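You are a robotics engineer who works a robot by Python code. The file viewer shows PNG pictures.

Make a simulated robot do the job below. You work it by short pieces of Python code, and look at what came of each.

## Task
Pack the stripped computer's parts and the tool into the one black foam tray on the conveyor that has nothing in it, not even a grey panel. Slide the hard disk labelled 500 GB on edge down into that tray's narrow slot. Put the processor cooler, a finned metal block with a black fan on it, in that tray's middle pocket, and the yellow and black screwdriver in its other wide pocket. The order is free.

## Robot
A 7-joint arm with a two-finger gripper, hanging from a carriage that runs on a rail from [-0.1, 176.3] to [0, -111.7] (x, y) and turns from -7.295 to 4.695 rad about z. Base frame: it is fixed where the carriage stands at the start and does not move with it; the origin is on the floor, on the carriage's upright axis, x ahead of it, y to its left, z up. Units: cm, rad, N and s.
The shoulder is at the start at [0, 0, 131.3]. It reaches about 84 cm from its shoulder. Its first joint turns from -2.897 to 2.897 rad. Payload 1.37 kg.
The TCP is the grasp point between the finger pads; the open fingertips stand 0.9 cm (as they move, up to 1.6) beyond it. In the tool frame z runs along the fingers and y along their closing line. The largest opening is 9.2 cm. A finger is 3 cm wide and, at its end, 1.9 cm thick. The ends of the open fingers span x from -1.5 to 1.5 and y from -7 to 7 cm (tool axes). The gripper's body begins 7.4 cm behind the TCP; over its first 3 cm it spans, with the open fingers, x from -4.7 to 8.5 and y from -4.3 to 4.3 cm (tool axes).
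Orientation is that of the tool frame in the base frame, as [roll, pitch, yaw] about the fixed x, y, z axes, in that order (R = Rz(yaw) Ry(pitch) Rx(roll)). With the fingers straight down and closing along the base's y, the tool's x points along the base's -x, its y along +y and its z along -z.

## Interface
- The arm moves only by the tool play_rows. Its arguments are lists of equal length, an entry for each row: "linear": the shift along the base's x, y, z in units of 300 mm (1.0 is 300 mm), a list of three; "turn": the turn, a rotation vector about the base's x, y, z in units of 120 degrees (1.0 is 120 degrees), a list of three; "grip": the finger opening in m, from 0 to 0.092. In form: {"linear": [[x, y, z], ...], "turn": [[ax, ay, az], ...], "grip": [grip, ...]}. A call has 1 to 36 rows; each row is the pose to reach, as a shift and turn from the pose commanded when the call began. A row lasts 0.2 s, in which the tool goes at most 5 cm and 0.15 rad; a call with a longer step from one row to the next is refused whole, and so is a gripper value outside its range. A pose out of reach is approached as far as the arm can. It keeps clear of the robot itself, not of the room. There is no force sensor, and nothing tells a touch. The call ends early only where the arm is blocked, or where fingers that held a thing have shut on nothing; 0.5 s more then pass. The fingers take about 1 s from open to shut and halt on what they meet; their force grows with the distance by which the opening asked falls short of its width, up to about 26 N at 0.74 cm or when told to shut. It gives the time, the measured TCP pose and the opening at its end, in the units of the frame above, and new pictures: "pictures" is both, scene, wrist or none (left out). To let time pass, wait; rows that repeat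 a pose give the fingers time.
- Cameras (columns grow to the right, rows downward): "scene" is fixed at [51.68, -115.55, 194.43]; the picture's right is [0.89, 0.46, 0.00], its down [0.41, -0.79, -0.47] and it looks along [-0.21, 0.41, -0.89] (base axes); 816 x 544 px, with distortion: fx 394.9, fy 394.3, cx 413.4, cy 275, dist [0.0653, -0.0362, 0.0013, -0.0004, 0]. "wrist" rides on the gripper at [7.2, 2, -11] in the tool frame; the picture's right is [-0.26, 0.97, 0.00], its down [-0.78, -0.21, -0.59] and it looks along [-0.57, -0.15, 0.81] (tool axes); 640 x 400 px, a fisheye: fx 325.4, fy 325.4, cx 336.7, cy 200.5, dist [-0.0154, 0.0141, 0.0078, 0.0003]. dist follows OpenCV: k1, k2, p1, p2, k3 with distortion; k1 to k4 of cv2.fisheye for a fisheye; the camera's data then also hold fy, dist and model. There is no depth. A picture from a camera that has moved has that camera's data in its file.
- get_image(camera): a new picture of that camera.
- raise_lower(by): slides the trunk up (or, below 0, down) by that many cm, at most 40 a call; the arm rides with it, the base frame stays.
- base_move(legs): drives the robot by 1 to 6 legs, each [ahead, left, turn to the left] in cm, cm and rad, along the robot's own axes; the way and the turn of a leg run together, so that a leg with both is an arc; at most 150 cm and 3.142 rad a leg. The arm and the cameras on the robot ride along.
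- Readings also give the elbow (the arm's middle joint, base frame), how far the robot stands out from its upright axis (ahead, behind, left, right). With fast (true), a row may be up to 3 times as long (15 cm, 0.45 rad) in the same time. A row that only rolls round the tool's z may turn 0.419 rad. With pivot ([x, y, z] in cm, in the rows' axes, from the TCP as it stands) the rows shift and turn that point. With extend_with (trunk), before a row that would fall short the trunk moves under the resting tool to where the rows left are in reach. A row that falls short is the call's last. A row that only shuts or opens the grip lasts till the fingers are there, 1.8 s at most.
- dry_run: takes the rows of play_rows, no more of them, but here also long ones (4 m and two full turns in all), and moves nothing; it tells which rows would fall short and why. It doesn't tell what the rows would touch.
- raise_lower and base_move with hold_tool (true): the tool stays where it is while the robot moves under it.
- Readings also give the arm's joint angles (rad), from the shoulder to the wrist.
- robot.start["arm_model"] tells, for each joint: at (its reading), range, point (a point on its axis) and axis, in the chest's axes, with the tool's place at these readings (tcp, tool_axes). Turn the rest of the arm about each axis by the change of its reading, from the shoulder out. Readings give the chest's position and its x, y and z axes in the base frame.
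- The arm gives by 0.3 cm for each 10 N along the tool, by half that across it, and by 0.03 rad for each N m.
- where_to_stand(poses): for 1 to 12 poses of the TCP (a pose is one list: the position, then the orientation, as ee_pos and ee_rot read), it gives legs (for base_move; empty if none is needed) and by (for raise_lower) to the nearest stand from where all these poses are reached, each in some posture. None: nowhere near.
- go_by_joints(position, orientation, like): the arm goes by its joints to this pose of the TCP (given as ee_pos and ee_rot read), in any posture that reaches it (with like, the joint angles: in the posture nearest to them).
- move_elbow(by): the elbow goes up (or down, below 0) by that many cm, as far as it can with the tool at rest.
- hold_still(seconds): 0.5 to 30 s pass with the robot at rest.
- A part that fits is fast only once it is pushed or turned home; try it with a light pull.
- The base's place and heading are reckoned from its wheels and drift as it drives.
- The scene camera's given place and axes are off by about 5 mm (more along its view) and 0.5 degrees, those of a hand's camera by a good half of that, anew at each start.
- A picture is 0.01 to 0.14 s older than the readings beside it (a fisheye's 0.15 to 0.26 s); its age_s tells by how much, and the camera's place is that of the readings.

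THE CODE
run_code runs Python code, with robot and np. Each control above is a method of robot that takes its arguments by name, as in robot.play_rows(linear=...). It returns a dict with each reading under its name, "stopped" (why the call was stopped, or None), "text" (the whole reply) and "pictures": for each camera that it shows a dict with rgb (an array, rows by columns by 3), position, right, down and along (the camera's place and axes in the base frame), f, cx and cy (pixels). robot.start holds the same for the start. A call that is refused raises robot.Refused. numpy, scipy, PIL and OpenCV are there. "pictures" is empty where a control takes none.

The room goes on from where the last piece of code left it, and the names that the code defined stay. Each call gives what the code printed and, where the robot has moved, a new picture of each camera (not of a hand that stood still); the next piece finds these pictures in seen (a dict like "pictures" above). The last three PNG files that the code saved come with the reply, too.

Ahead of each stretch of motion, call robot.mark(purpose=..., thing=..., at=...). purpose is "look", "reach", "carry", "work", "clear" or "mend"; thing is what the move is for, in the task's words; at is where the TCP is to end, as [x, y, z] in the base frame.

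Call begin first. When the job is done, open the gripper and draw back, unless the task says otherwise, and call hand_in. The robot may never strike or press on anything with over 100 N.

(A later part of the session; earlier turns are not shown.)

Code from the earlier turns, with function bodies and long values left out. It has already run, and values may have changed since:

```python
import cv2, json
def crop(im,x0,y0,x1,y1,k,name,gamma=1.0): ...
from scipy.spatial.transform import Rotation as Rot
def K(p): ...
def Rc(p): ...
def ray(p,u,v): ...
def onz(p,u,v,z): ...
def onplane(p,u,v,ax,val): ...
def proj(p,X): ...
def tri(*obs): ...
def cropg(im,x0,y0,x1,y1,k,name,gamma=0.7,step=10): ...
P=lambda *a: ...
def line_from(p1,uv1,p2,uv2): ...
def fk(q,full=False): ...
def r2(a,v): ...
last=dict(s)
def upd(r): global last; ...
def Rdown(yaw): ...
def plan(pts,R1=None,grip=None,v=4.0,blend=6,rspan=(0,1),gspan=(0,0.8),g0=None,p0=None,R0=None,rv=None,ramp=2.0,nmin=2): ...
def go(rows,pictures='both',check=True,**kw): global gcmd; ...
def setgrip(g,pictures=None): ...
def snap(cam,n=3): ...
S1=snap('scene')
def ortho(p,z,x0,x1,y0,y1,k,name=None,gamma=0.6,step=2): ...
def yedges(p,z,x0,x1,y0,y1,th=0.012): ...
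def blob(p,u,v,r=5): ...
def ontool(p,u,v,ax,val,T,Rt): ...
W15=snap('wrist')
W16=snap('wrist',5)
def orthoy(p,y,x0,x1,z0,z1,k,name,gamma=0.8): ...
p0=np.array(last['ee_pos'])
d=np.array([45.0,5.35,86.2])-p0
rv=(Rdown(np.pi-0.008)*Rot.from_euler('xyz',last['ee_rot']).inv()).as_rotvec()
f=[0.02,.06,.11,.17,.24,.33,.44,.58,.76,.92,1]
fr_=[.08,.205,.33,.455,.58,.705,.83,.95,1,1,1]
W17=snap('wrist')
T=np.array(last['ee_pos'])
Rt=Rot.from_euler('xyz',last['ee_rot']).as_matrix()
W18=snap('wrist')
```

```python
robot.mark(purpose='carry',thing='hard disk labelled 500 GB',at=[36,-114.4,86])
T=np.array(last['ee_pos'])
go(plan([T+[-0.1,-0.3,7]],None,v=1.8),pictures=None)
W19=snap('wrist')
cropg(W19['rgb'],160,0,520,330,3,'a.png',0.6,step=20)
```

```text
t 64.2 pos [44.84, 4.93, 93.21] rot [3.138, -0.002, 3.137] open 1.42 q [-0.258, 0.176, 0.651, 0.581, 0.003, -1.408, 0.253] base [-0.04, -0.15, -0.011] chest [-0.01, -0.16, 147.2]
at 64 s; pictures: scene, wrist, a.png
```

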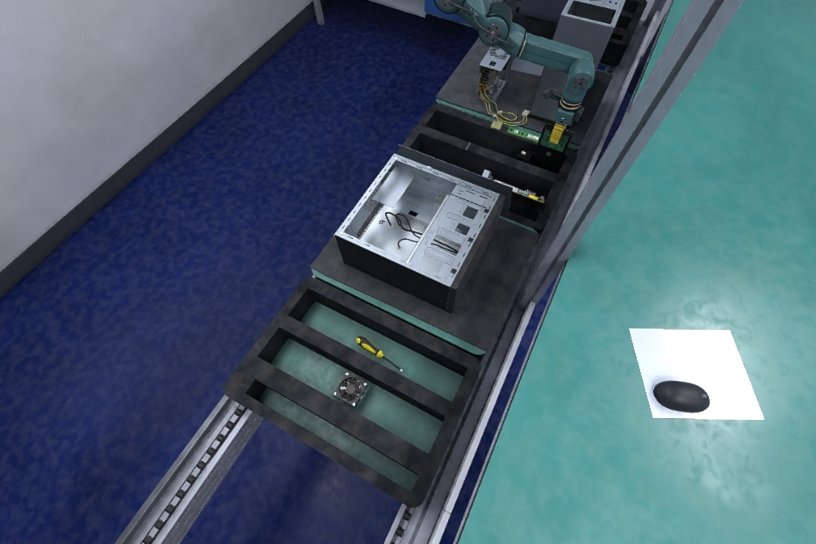

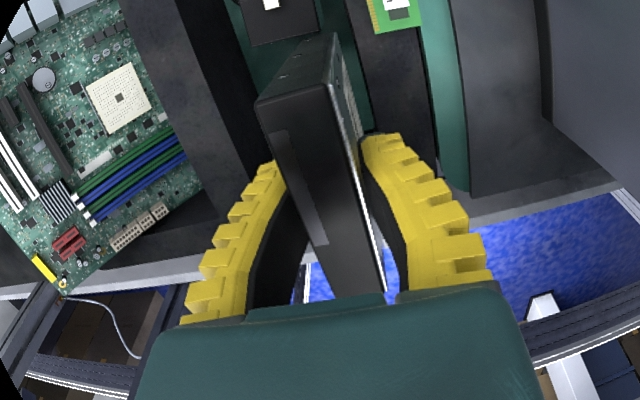

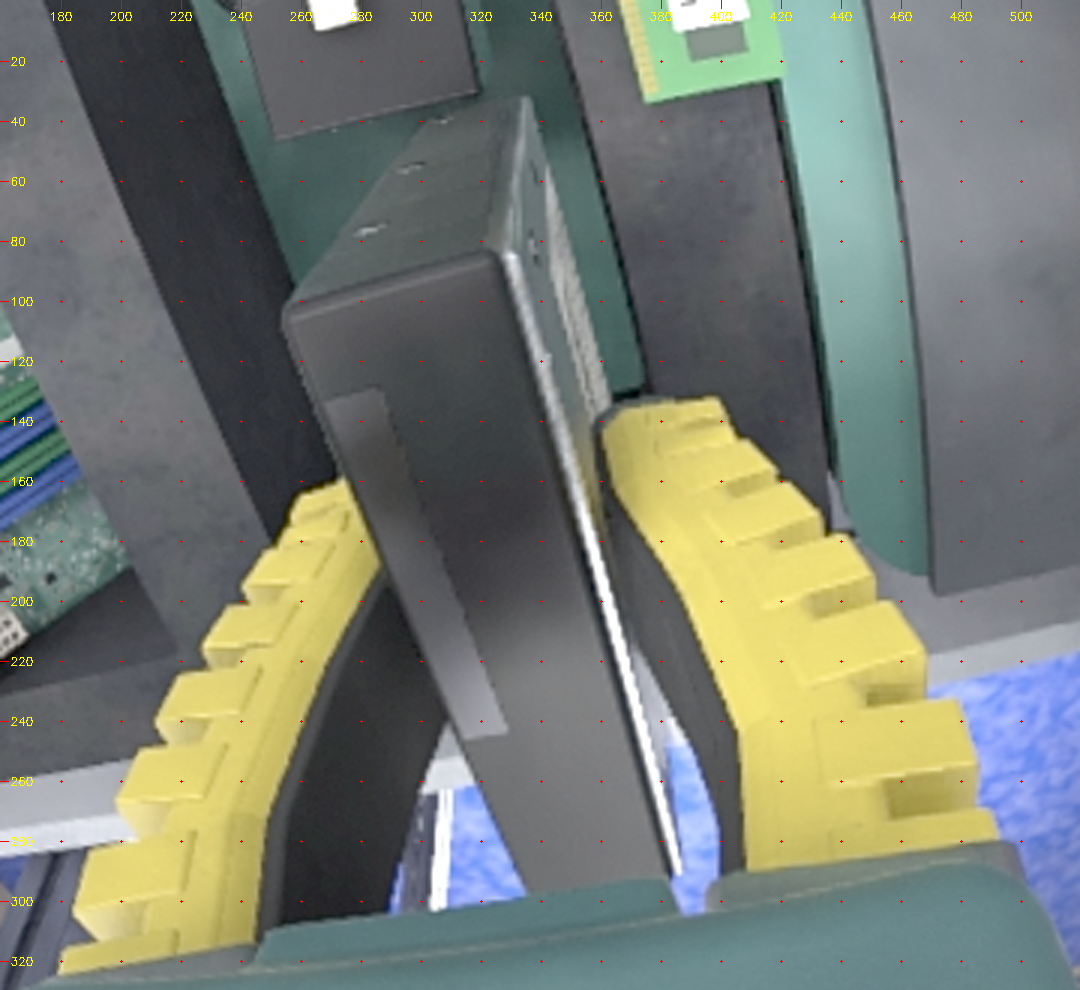

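```python
T=np.array(last['ee_pos'])
go(plan([[T[0],T[1]-0.3,108],[38.5,-21,121.3]],None,v=3.0,blend=8,ramp=3),pictures=None)
W20=snap('wrist')
def shift(a,b,box=(266,92,335,140)):
    x0,y0,x1,y1=box;f=lambda p:cv2.Laplacian(cv2.GaussianBlur(np.log(p['rgb'].mean(2).astype(np.float32)+10),(0,0),1.2),cv2.CV_32F)
    m=cv2.matchTemplate(f(b)[y0-15:y1+15,x0-15:x1+15],f(a)[y0:y1,x0:x1],cv2.TM_CCOEFF_NORMED);_,v,_,l=cv2.minMaxLoc(m);return l[0]-15,l[1]-15,round(v,2)
print(shift(W19,W20,(266,75,345,140)))
cropg(W20['rgb'],160,0,520,330,3,'a.png',0.6,step=20)
```

```text
t 68.1 pos [38.36, -20.88, 121.39] rot [3.138, -0.002, 3.137] open 1.42 q [0.346, -0.016, 1.527, 0.513, 0.003, -2.028, -0.349] base [-0.04, -0.15, -0.011] chest [-0.01, -0.15, 147.2]  
(0, 0, 0.84)
at 68 s; pictures: scene, wrist, a.png
```

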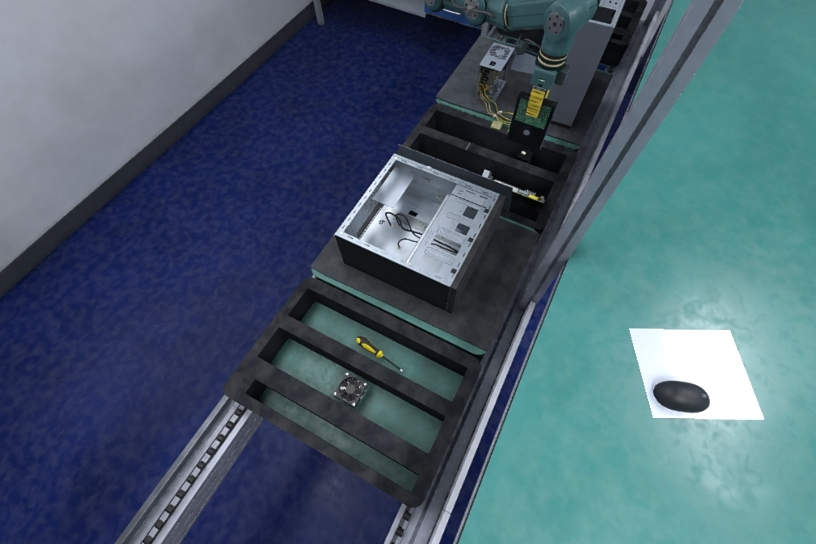

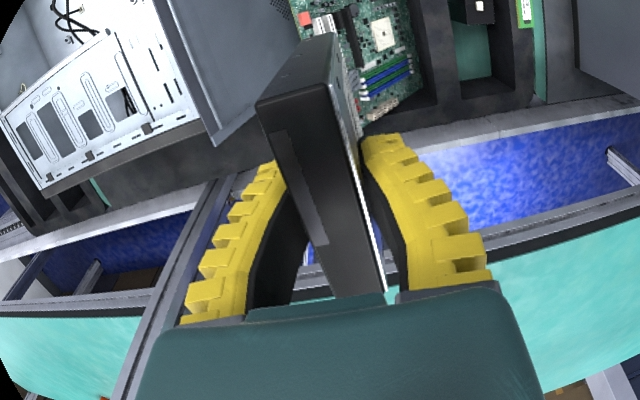

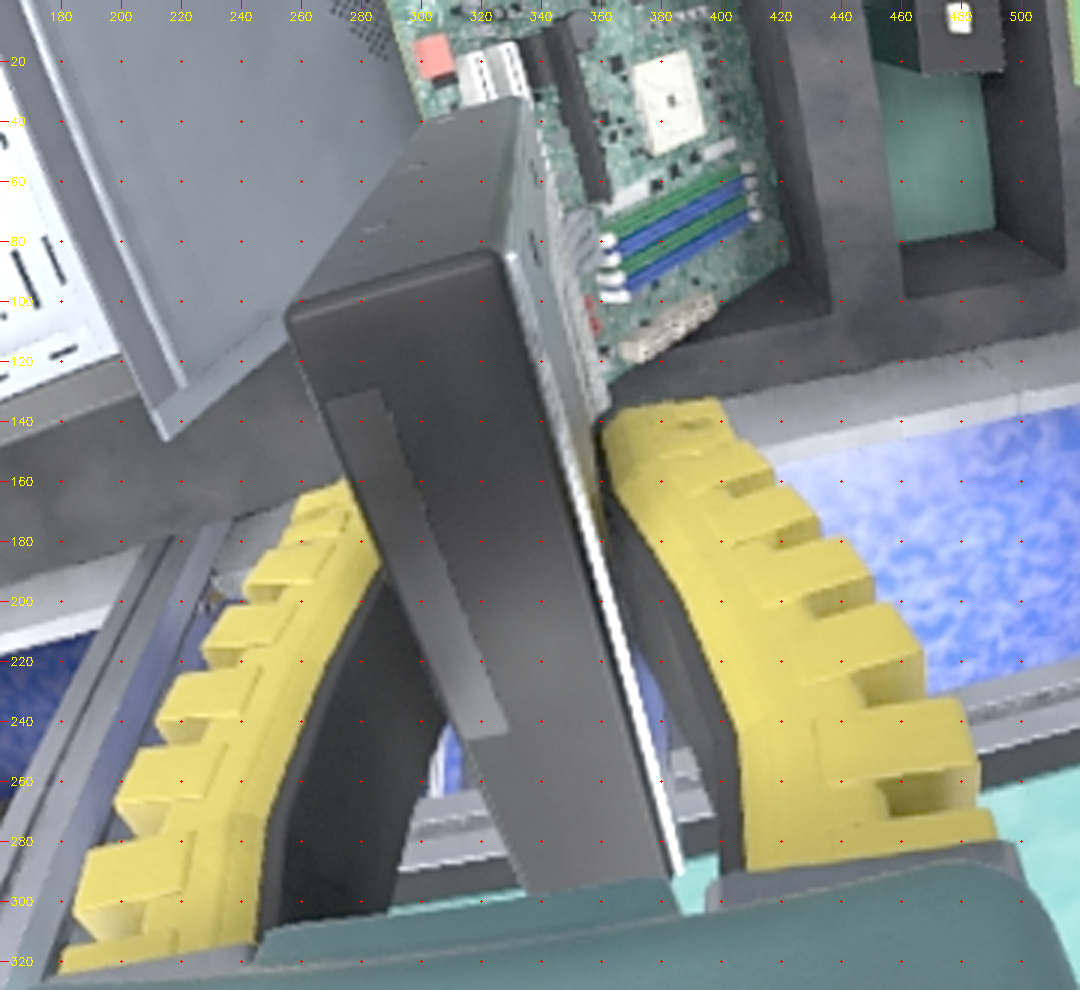

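```python
X,e=tri((W20,215,146),(W15,83,290));print('panel corner',X,e)
assert X[2]<106.5
upd(robot.base_move(legs=[[0,-93.3,0]]))
W21=snap('wrist');print(shift(W19,W21,(266,75,345,140)))
ortho(W21,83.6,28,58,-124,-90,28,'a.png')
for x in (34,40,46): print(x,yedges(W21,83.6,x,x+1.5,-122,-90,0.02))
```

```text
panel corner [ 41.19 -34.62 103.84] [0.11, 0.11]
t 73.1 pos [38.41, -114.76, 121.38] rot [3.138, -0.002, 3.137] open 1.42 q [0.346, -0.014, 1.525, 0.513, 0.003, -2.026, -0.349] base [-0.19, -93.57, -0.005] chest [-0.07, -94.13, 147.08]  
(1, 0, 0.84)
34 [(-116.7, '-'), (-116.15, '+'), (-112.6, '-'), (-112.3, '+'), (-107.25, '+'), (-99.85, '-'), (-99.55, '+'), (-97.25, '+'), (-93.45, '-'), (-93.2, '+'), (-92.75, '-'), (-92.05, '-'), (-91.9, '-')]
40 [(-116.45, '+'), (-115.15, '-'), (-114.7, '+'), (-114.25, '-'), (-112.65, '-'), (-112.35, '+'), (-99.9, '-'), (-99.6, '+'), (-97.3, '+'), (-93.2, '+')]
46 [(-118.2, '-'), (-117.8, '+'), (-116.85, '-'), (-115.65, '+'), (-115.25, '-'), (-114.95, '+'), (-114.3, '-'), (-113.95, '+'), (-112.75, '-'), (-112.45, '+'), (-107.35, '+'), (-99.95, '-'), (-99.6, '+'), (-98.85, '+'), (-97.4, '+'), (-93.3, '+')]
at 73 s; pictures: scene, wrist, a.png
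```

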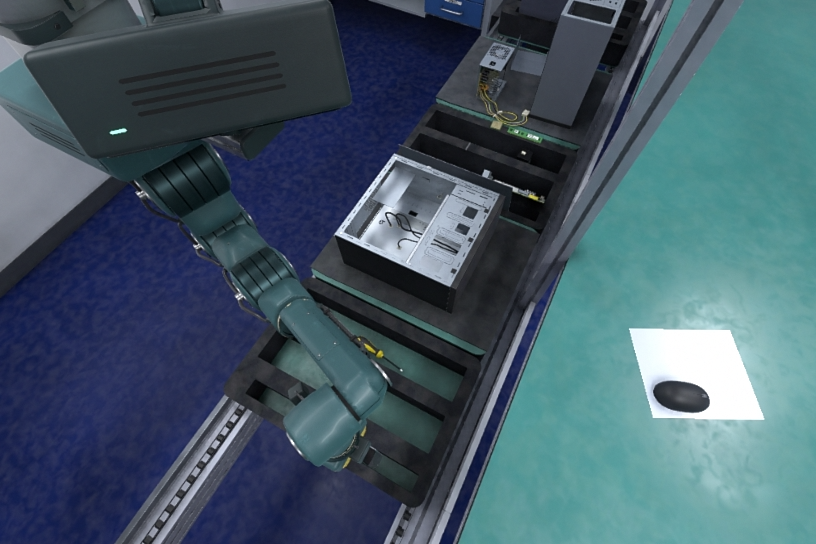

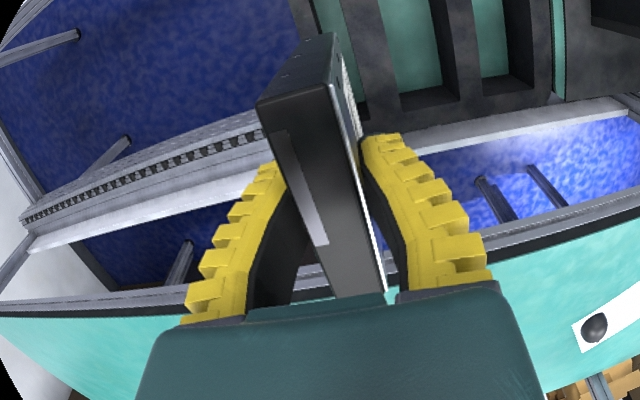

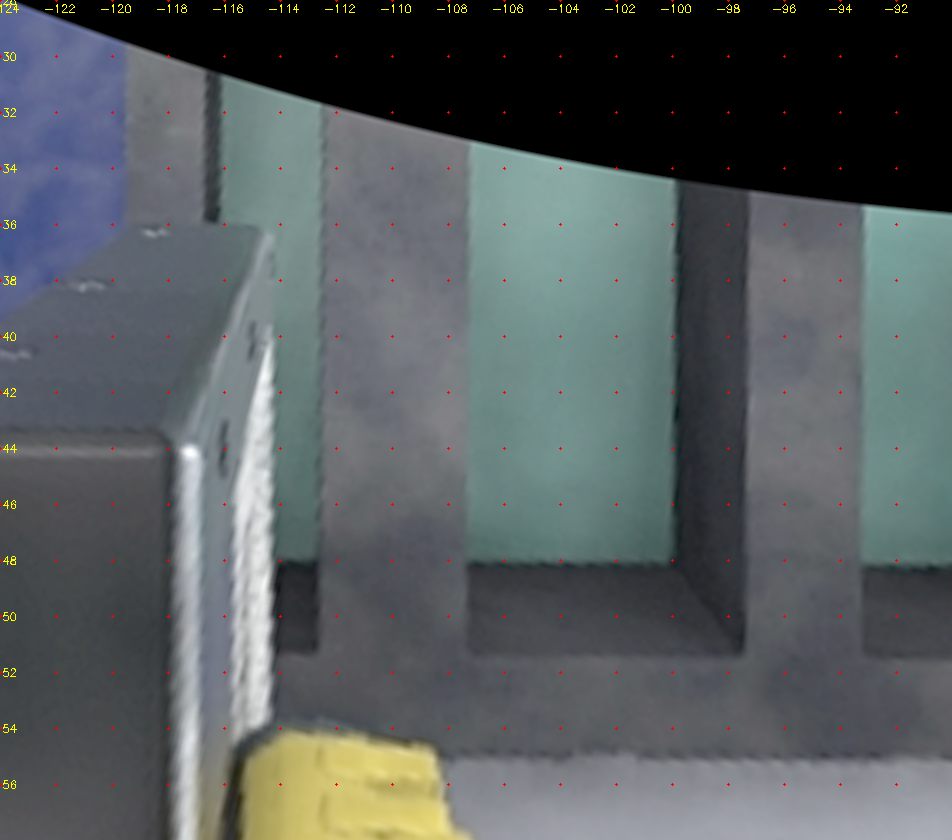

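```python
T=np.array(last['ee_pos']);Rt=Rot.from_euler('xyz',last['ee_rot']).as_matrix()
b=[ontool(W21,u,v,2,12.7,T,Rt) for u,v in [(301,40),(335.5,31.5)]];print(b)
off=(Rt@np.mean(b,0))[1];print(off)
robot.mark(purpose='carry',thing='hard disk labelled 500 GB',at=[36,-114.65,98.3])
go(plan([[36,-114.63-off,98.3]],Rdown(np.pi-0.008),v=3.0,ramp=3),pictures=None)
W22=snap('wrist');print(shift(W19,W22,(266,75,345,140)))
ortho(W22,83.6,24,54,-124,-100,32,'a.png')
cropg(W22['rgb'],230,0,420,160,6,'b.png',0.6)
for x in (29.5,31,38): print(x,yedges(W22,83.6,x,x+1,-122,-95,0.02))
```

```text
[array([ 4.81, -1.34, 12.7 ]), array([ 4.73,  1.18, 12.7 ])]
-0.01234902717364393
t 75.7 pos [35.93, -114.65, 98.3] rot [3.138, -0.002, 3.137] open 1.42 q [0.365, -0.176, 1.201, 0.461, 0.003, -1.487, -0.37] base [-0.2, -93.6, -0.005] chest [-0.07, -94.22, 147.06]  
(0, 0, 0.85)
29.5 [(-119.65, '+'), (-116.85, '-'), (-116.6, '+'), (-116.4, '-'), (-116.05, '-'), (-115.75, '+'), (-112.65, '-'), (-112.5, '+'), (-110.0, '-'), (-108.4, '-'), (-108.15, '-'), (-107.6, '-'), (-106.7, '-')]
31 [(-116.85, '-'), (-116.65, '+'), (-115.8, '+'), (-113.8, '+'), (-112.7, '-'), (-112.5, '+'), (-107.4, '+'), (-101.7, '-'), (-101.45, '+'), (-99.7, '-'), (-97.45, '+')]
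38 [(-121.8, '-'), (-121.6, '+'), (-119.85, '-'), (-115.7, '-'), (-115.4, '+'), (-115.0, '-'), (-114.3, '+'), (-113.95, '+'), (-113.55, '-'), (-113.3, '+'), (-112.8, '-'), (-112.6, '+'), (-107.45, '+'), (-101.75, '-'), (-101.5, '+'), (-101.25, '+'), (-100.3, '+'), (-97.75, '-'), (-97.5, '+')]
at 76 s; pictures: scene, wrist, a.png, b.png
```

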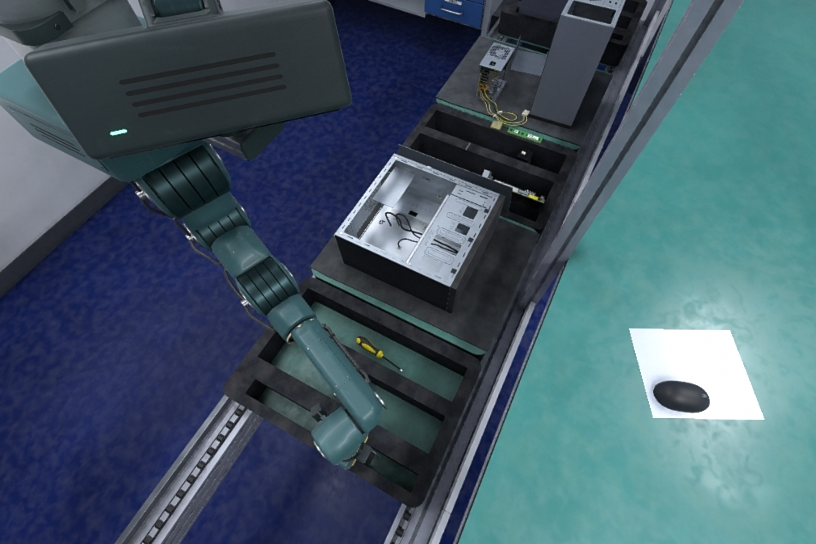

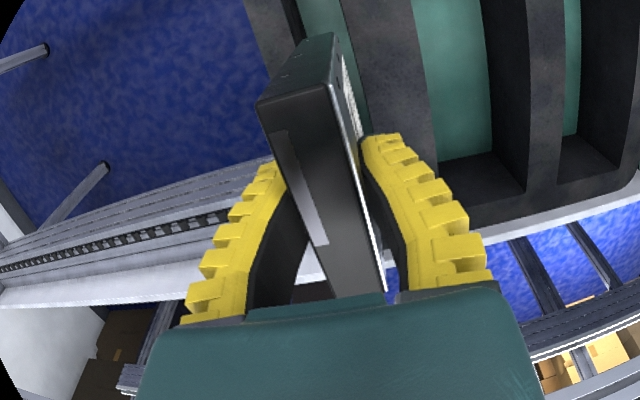

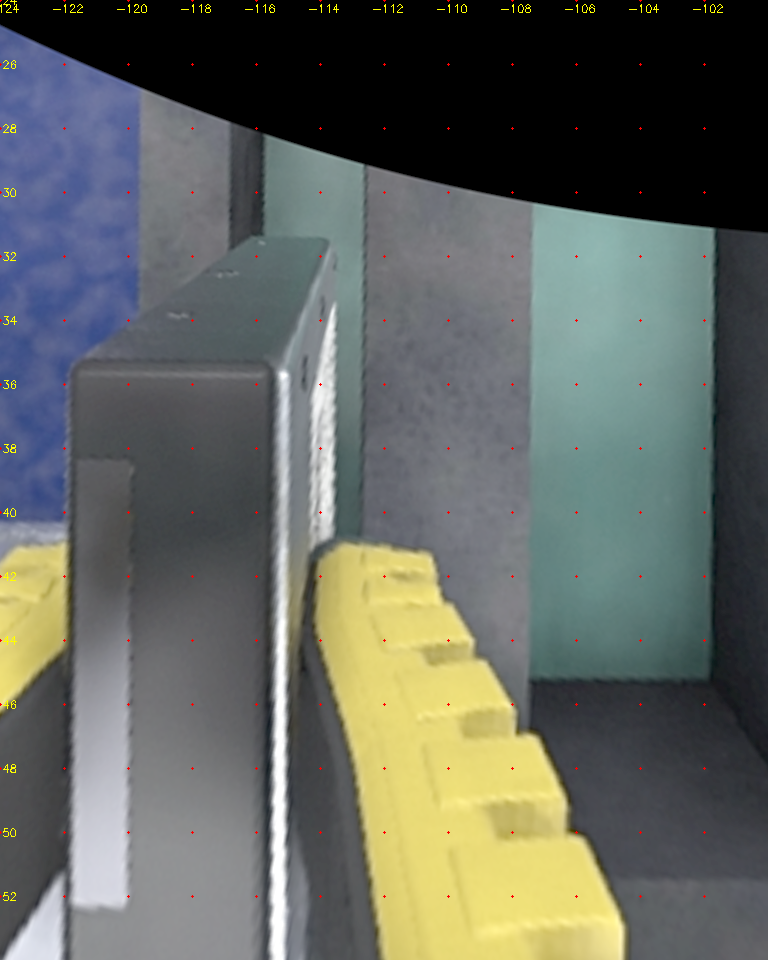

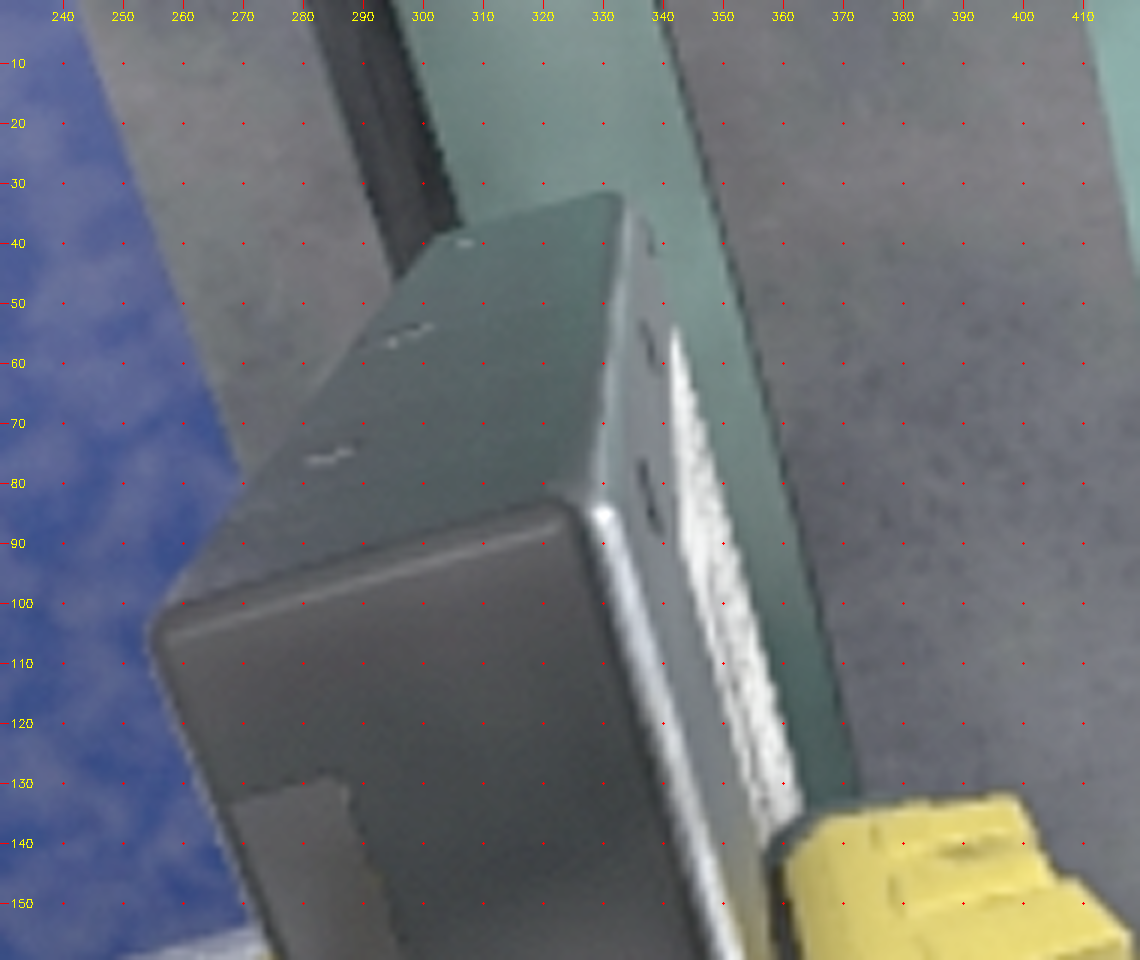

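```python
robot.mark(purpose='carry',thing='hard disk labelled 500 GB',at=[35.9,-114.7,86.15])
T=np.array(last['ee_pos'])
go(plan([[T[0],T[1]-0.05,86.15]],None,v=1.8,ramp=3),pictures=None)
W23=snap('wrist');print(shift(W22,W23,(266,75,345,140)))
cropg(W23['rgb'],160,0,520,330,3,'a.png',0.6,step=20)
for x in (29.3,31,34): print(x,yedges(W23,83.6,x,x+0.6,-122,-90,0.02))
```

```text
t 78.1 pos [35.94, -114.69, 86.53] rot [3.138, -0.002, 3.139] open 1.64 q [0.367, 0.136, 0.724, 0.283, 0.003, -1.145, -0.372] base [-0.2, -93.6, -0.005] chest [-0.07, -94.22, 147.08]  
(0, 0, 0.88)
29.3 [(-120.4, '+'), (-119.6, '+'), (-116.75, '-'), (-116.0, '-'), (-115.6, '-'), (-115.15, '+'), (-112.65, '-'), (-112.45, '+'), (-111.75, '-'), (-111.2, '-'), (-111.0, '-'), (-110.3, '-'), (-109.95, '-'), (-109.5, '-')]
31 [(-119.9, '-'), (-119.6, '+'), (-116.8, '-'), (-116.2, '+'), (-115.9, '+'), (-115.65, '+'), (-113.7, '+'), (-113.5, '-'), (-113.25, '-'), (-112.65, '-'), (-112.45, '+'), (-107.25, '+'), (-103.75, '-'), (-103.55, '+'), (-103.25, '+'), (-97.3, '+'), (-96.7, '-')]
34 [(-121.75, '-'), (-119.6, '-'), (-117.9, '+'), (-117.75, '-'), (-117.6, '+'), (-116.7, '-'), (-114.25, '+'), (-114.0, '-'), (-113.65, '+'), (-113.25, '-'), (-113.0, '+'), (-112.7, '-'), (-112.5, '+'), (-111.55, '-'), (-107.3, '+'), (-103.8, '-'), (-103.5, '+'), (-103.3, '+'), (-97.3, '+'), (-96.4, '-')]
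at 78 s; pictures: scene, wrist, a.png
```

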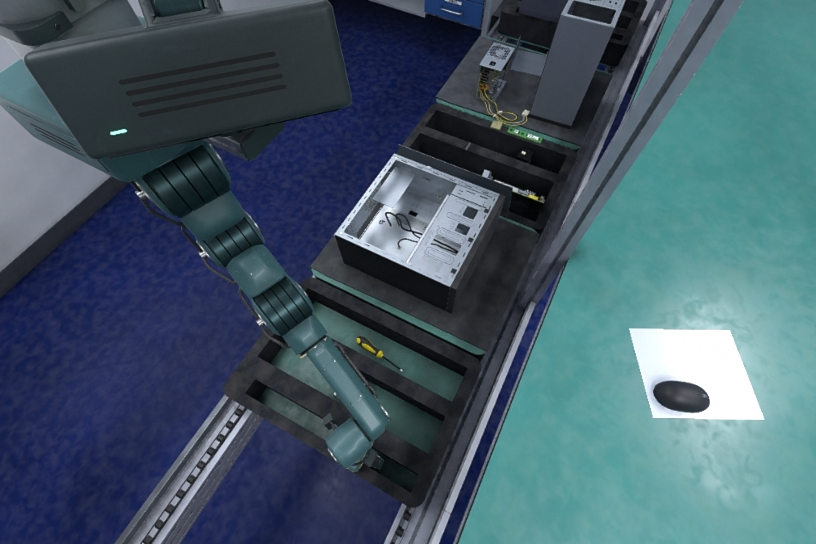

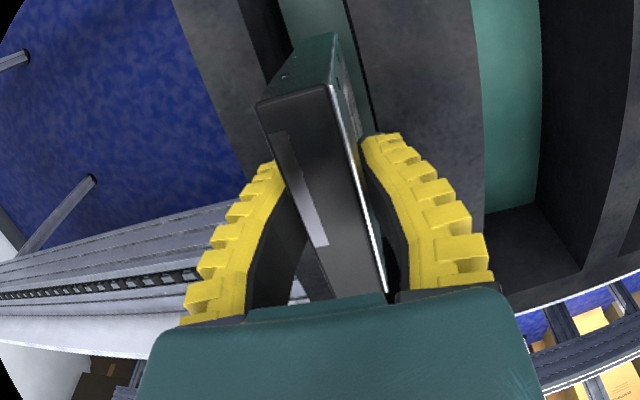

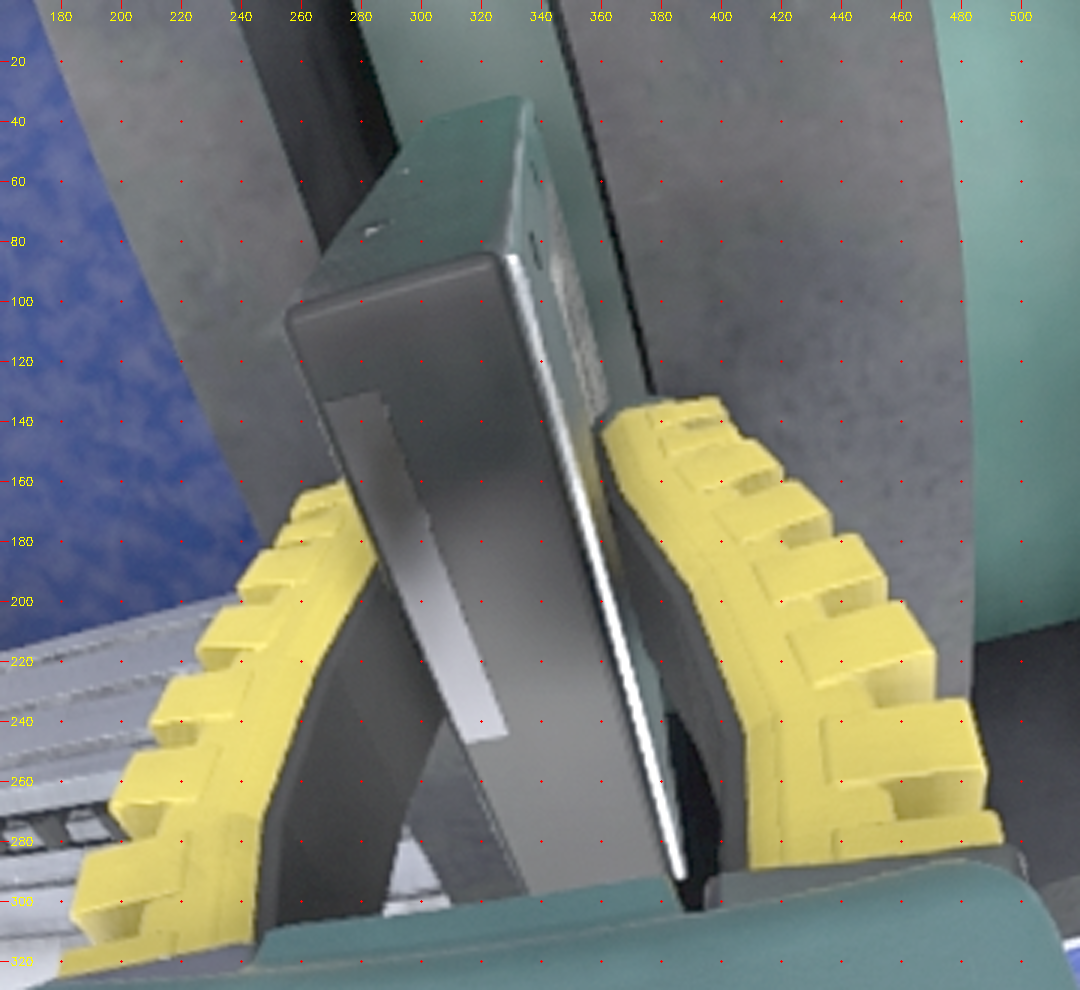

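```python
robot.mark(purpose='clear',thing='hard disk labelled 500 GB',at=[28,-106,104])
setgrip(6.0)
T=np.array(last['ee_pos'])
go(plan([[T[0],T[1],96],[28,-106,104]],None,grip=9.2,gspan=(0.25,0.9),v=3.5,blend=4),pictures=None)
W24=snap('wrist');S24=snap('scene')
cropg(W24['rgb'],0,0,640,400,2,'a.png',0.7,step=40)
cropg(S24['rgb'],215,260,510,520,4,'b.png',step=40)
a=np.hstack([S1['rgb'][0:330,320:640],S24['rgb'][0:330,320:640]]);crop(a,0,0,640,330,2,'c.png',0.7)
```

```text
t 78.8 pos [36.11, -114.85, 86.15] rot [3.141, 0.002, 3.137] open 6.07 q [0.365, 0.134, 0.716, 0.283, 0.0, -1.131, -0.37] base [-0.2, -93.6, -0.005] chest [-0.06, -94.23, 147.06]  
t 81.5 pos [27.91, -105.69, 103.98] rot [3.141, 0.004, 3.137] open 8.98 q [0.187, -0.857, 1.487, 1.061, 0.002, -1.688, -0.192] base [-0.2, -93.6, -0.005] chest [-0.06, -94.23, 147.06]
at 81 s; pictures: scene, wrist, a.png, b.png, c.png
```

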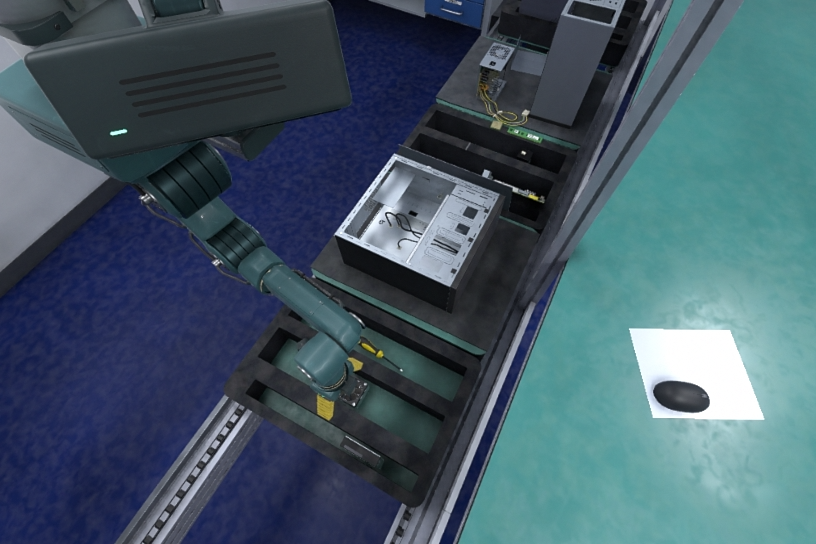

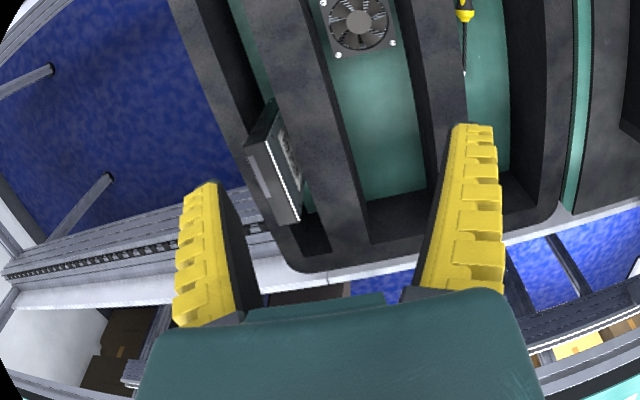

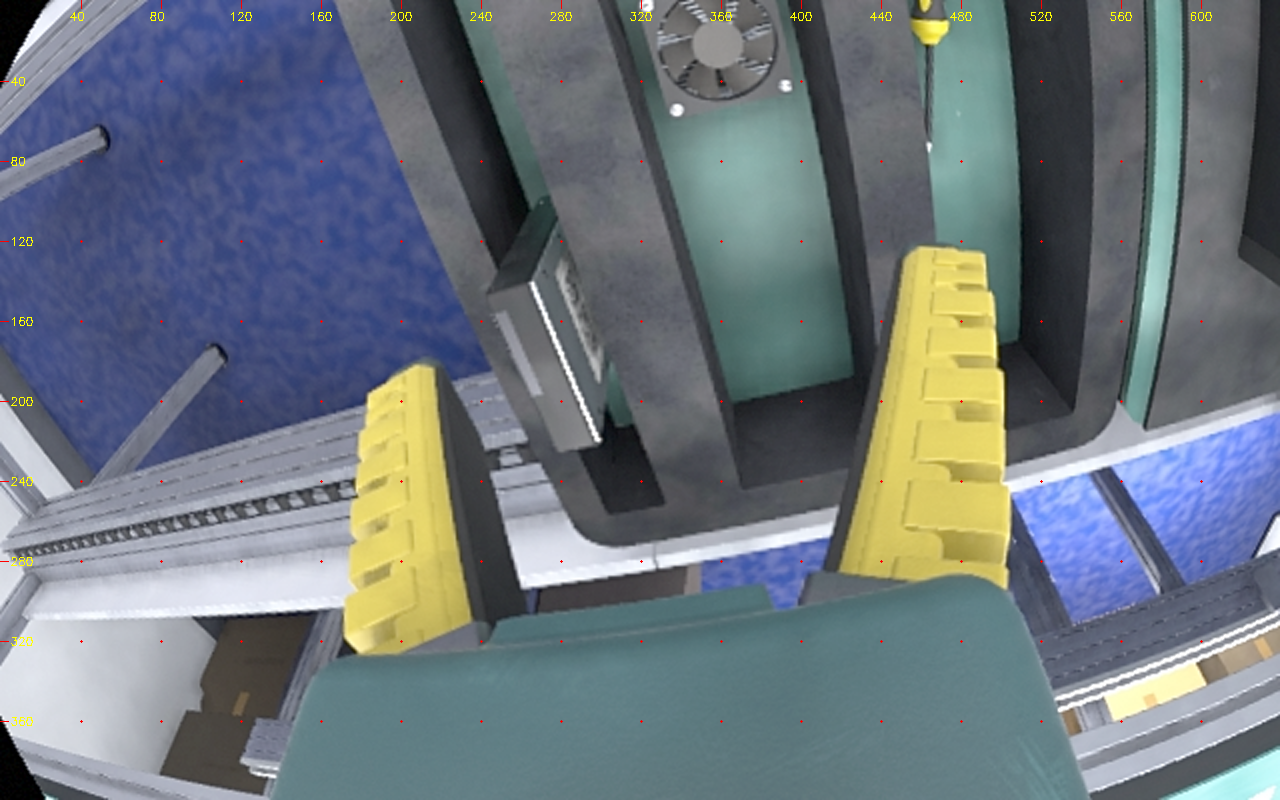

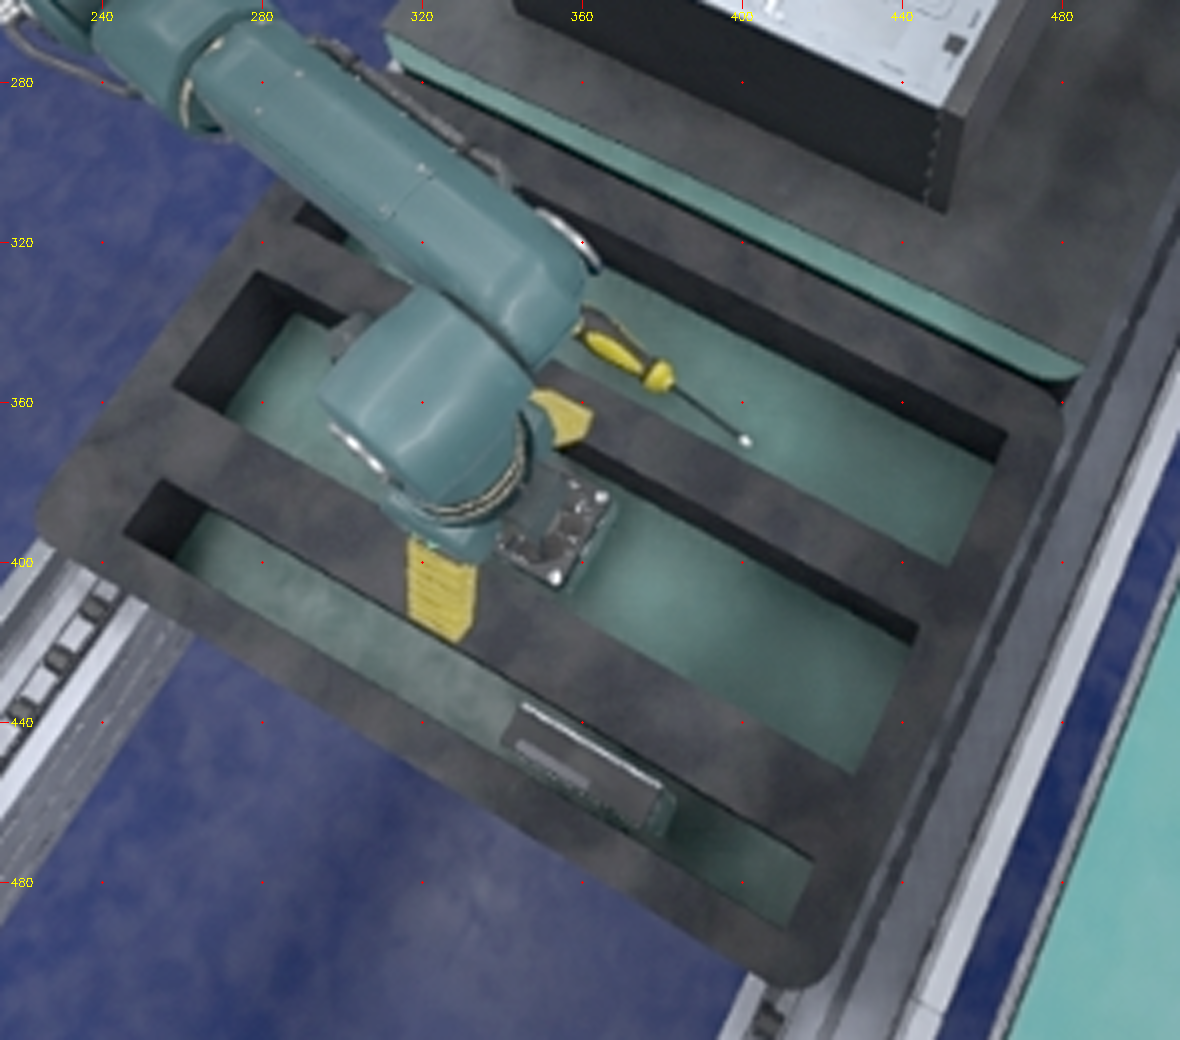

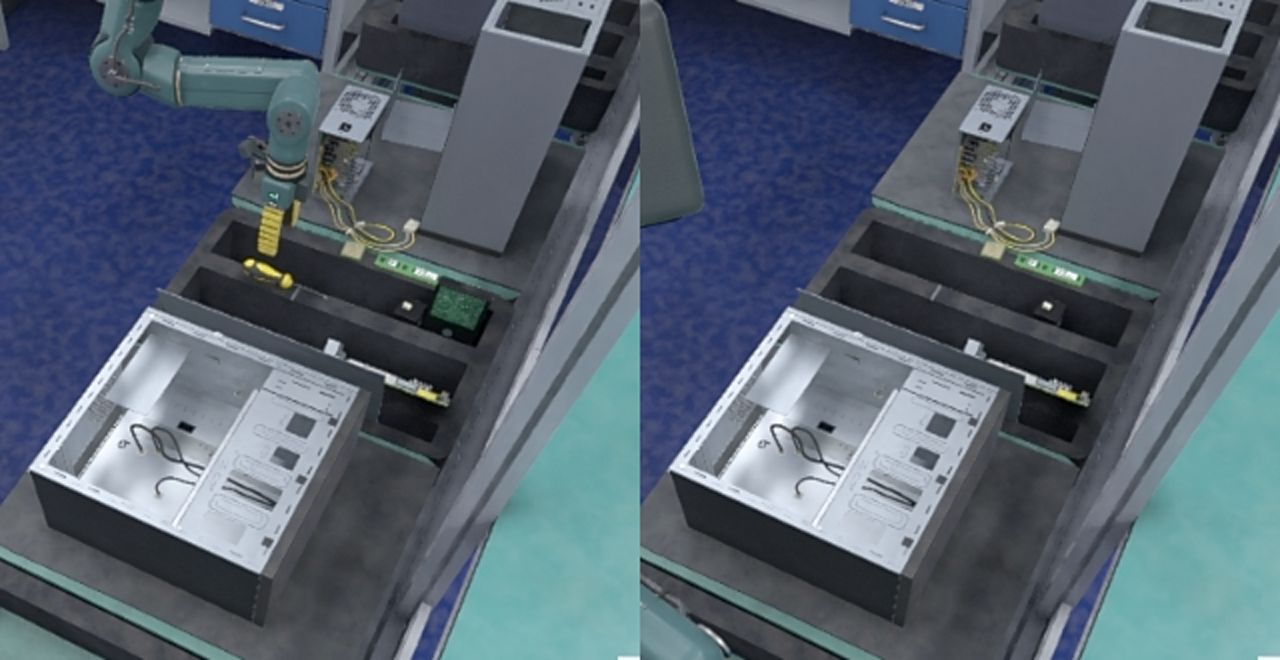

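Request:
hand_in()

```text
Handed in.
```

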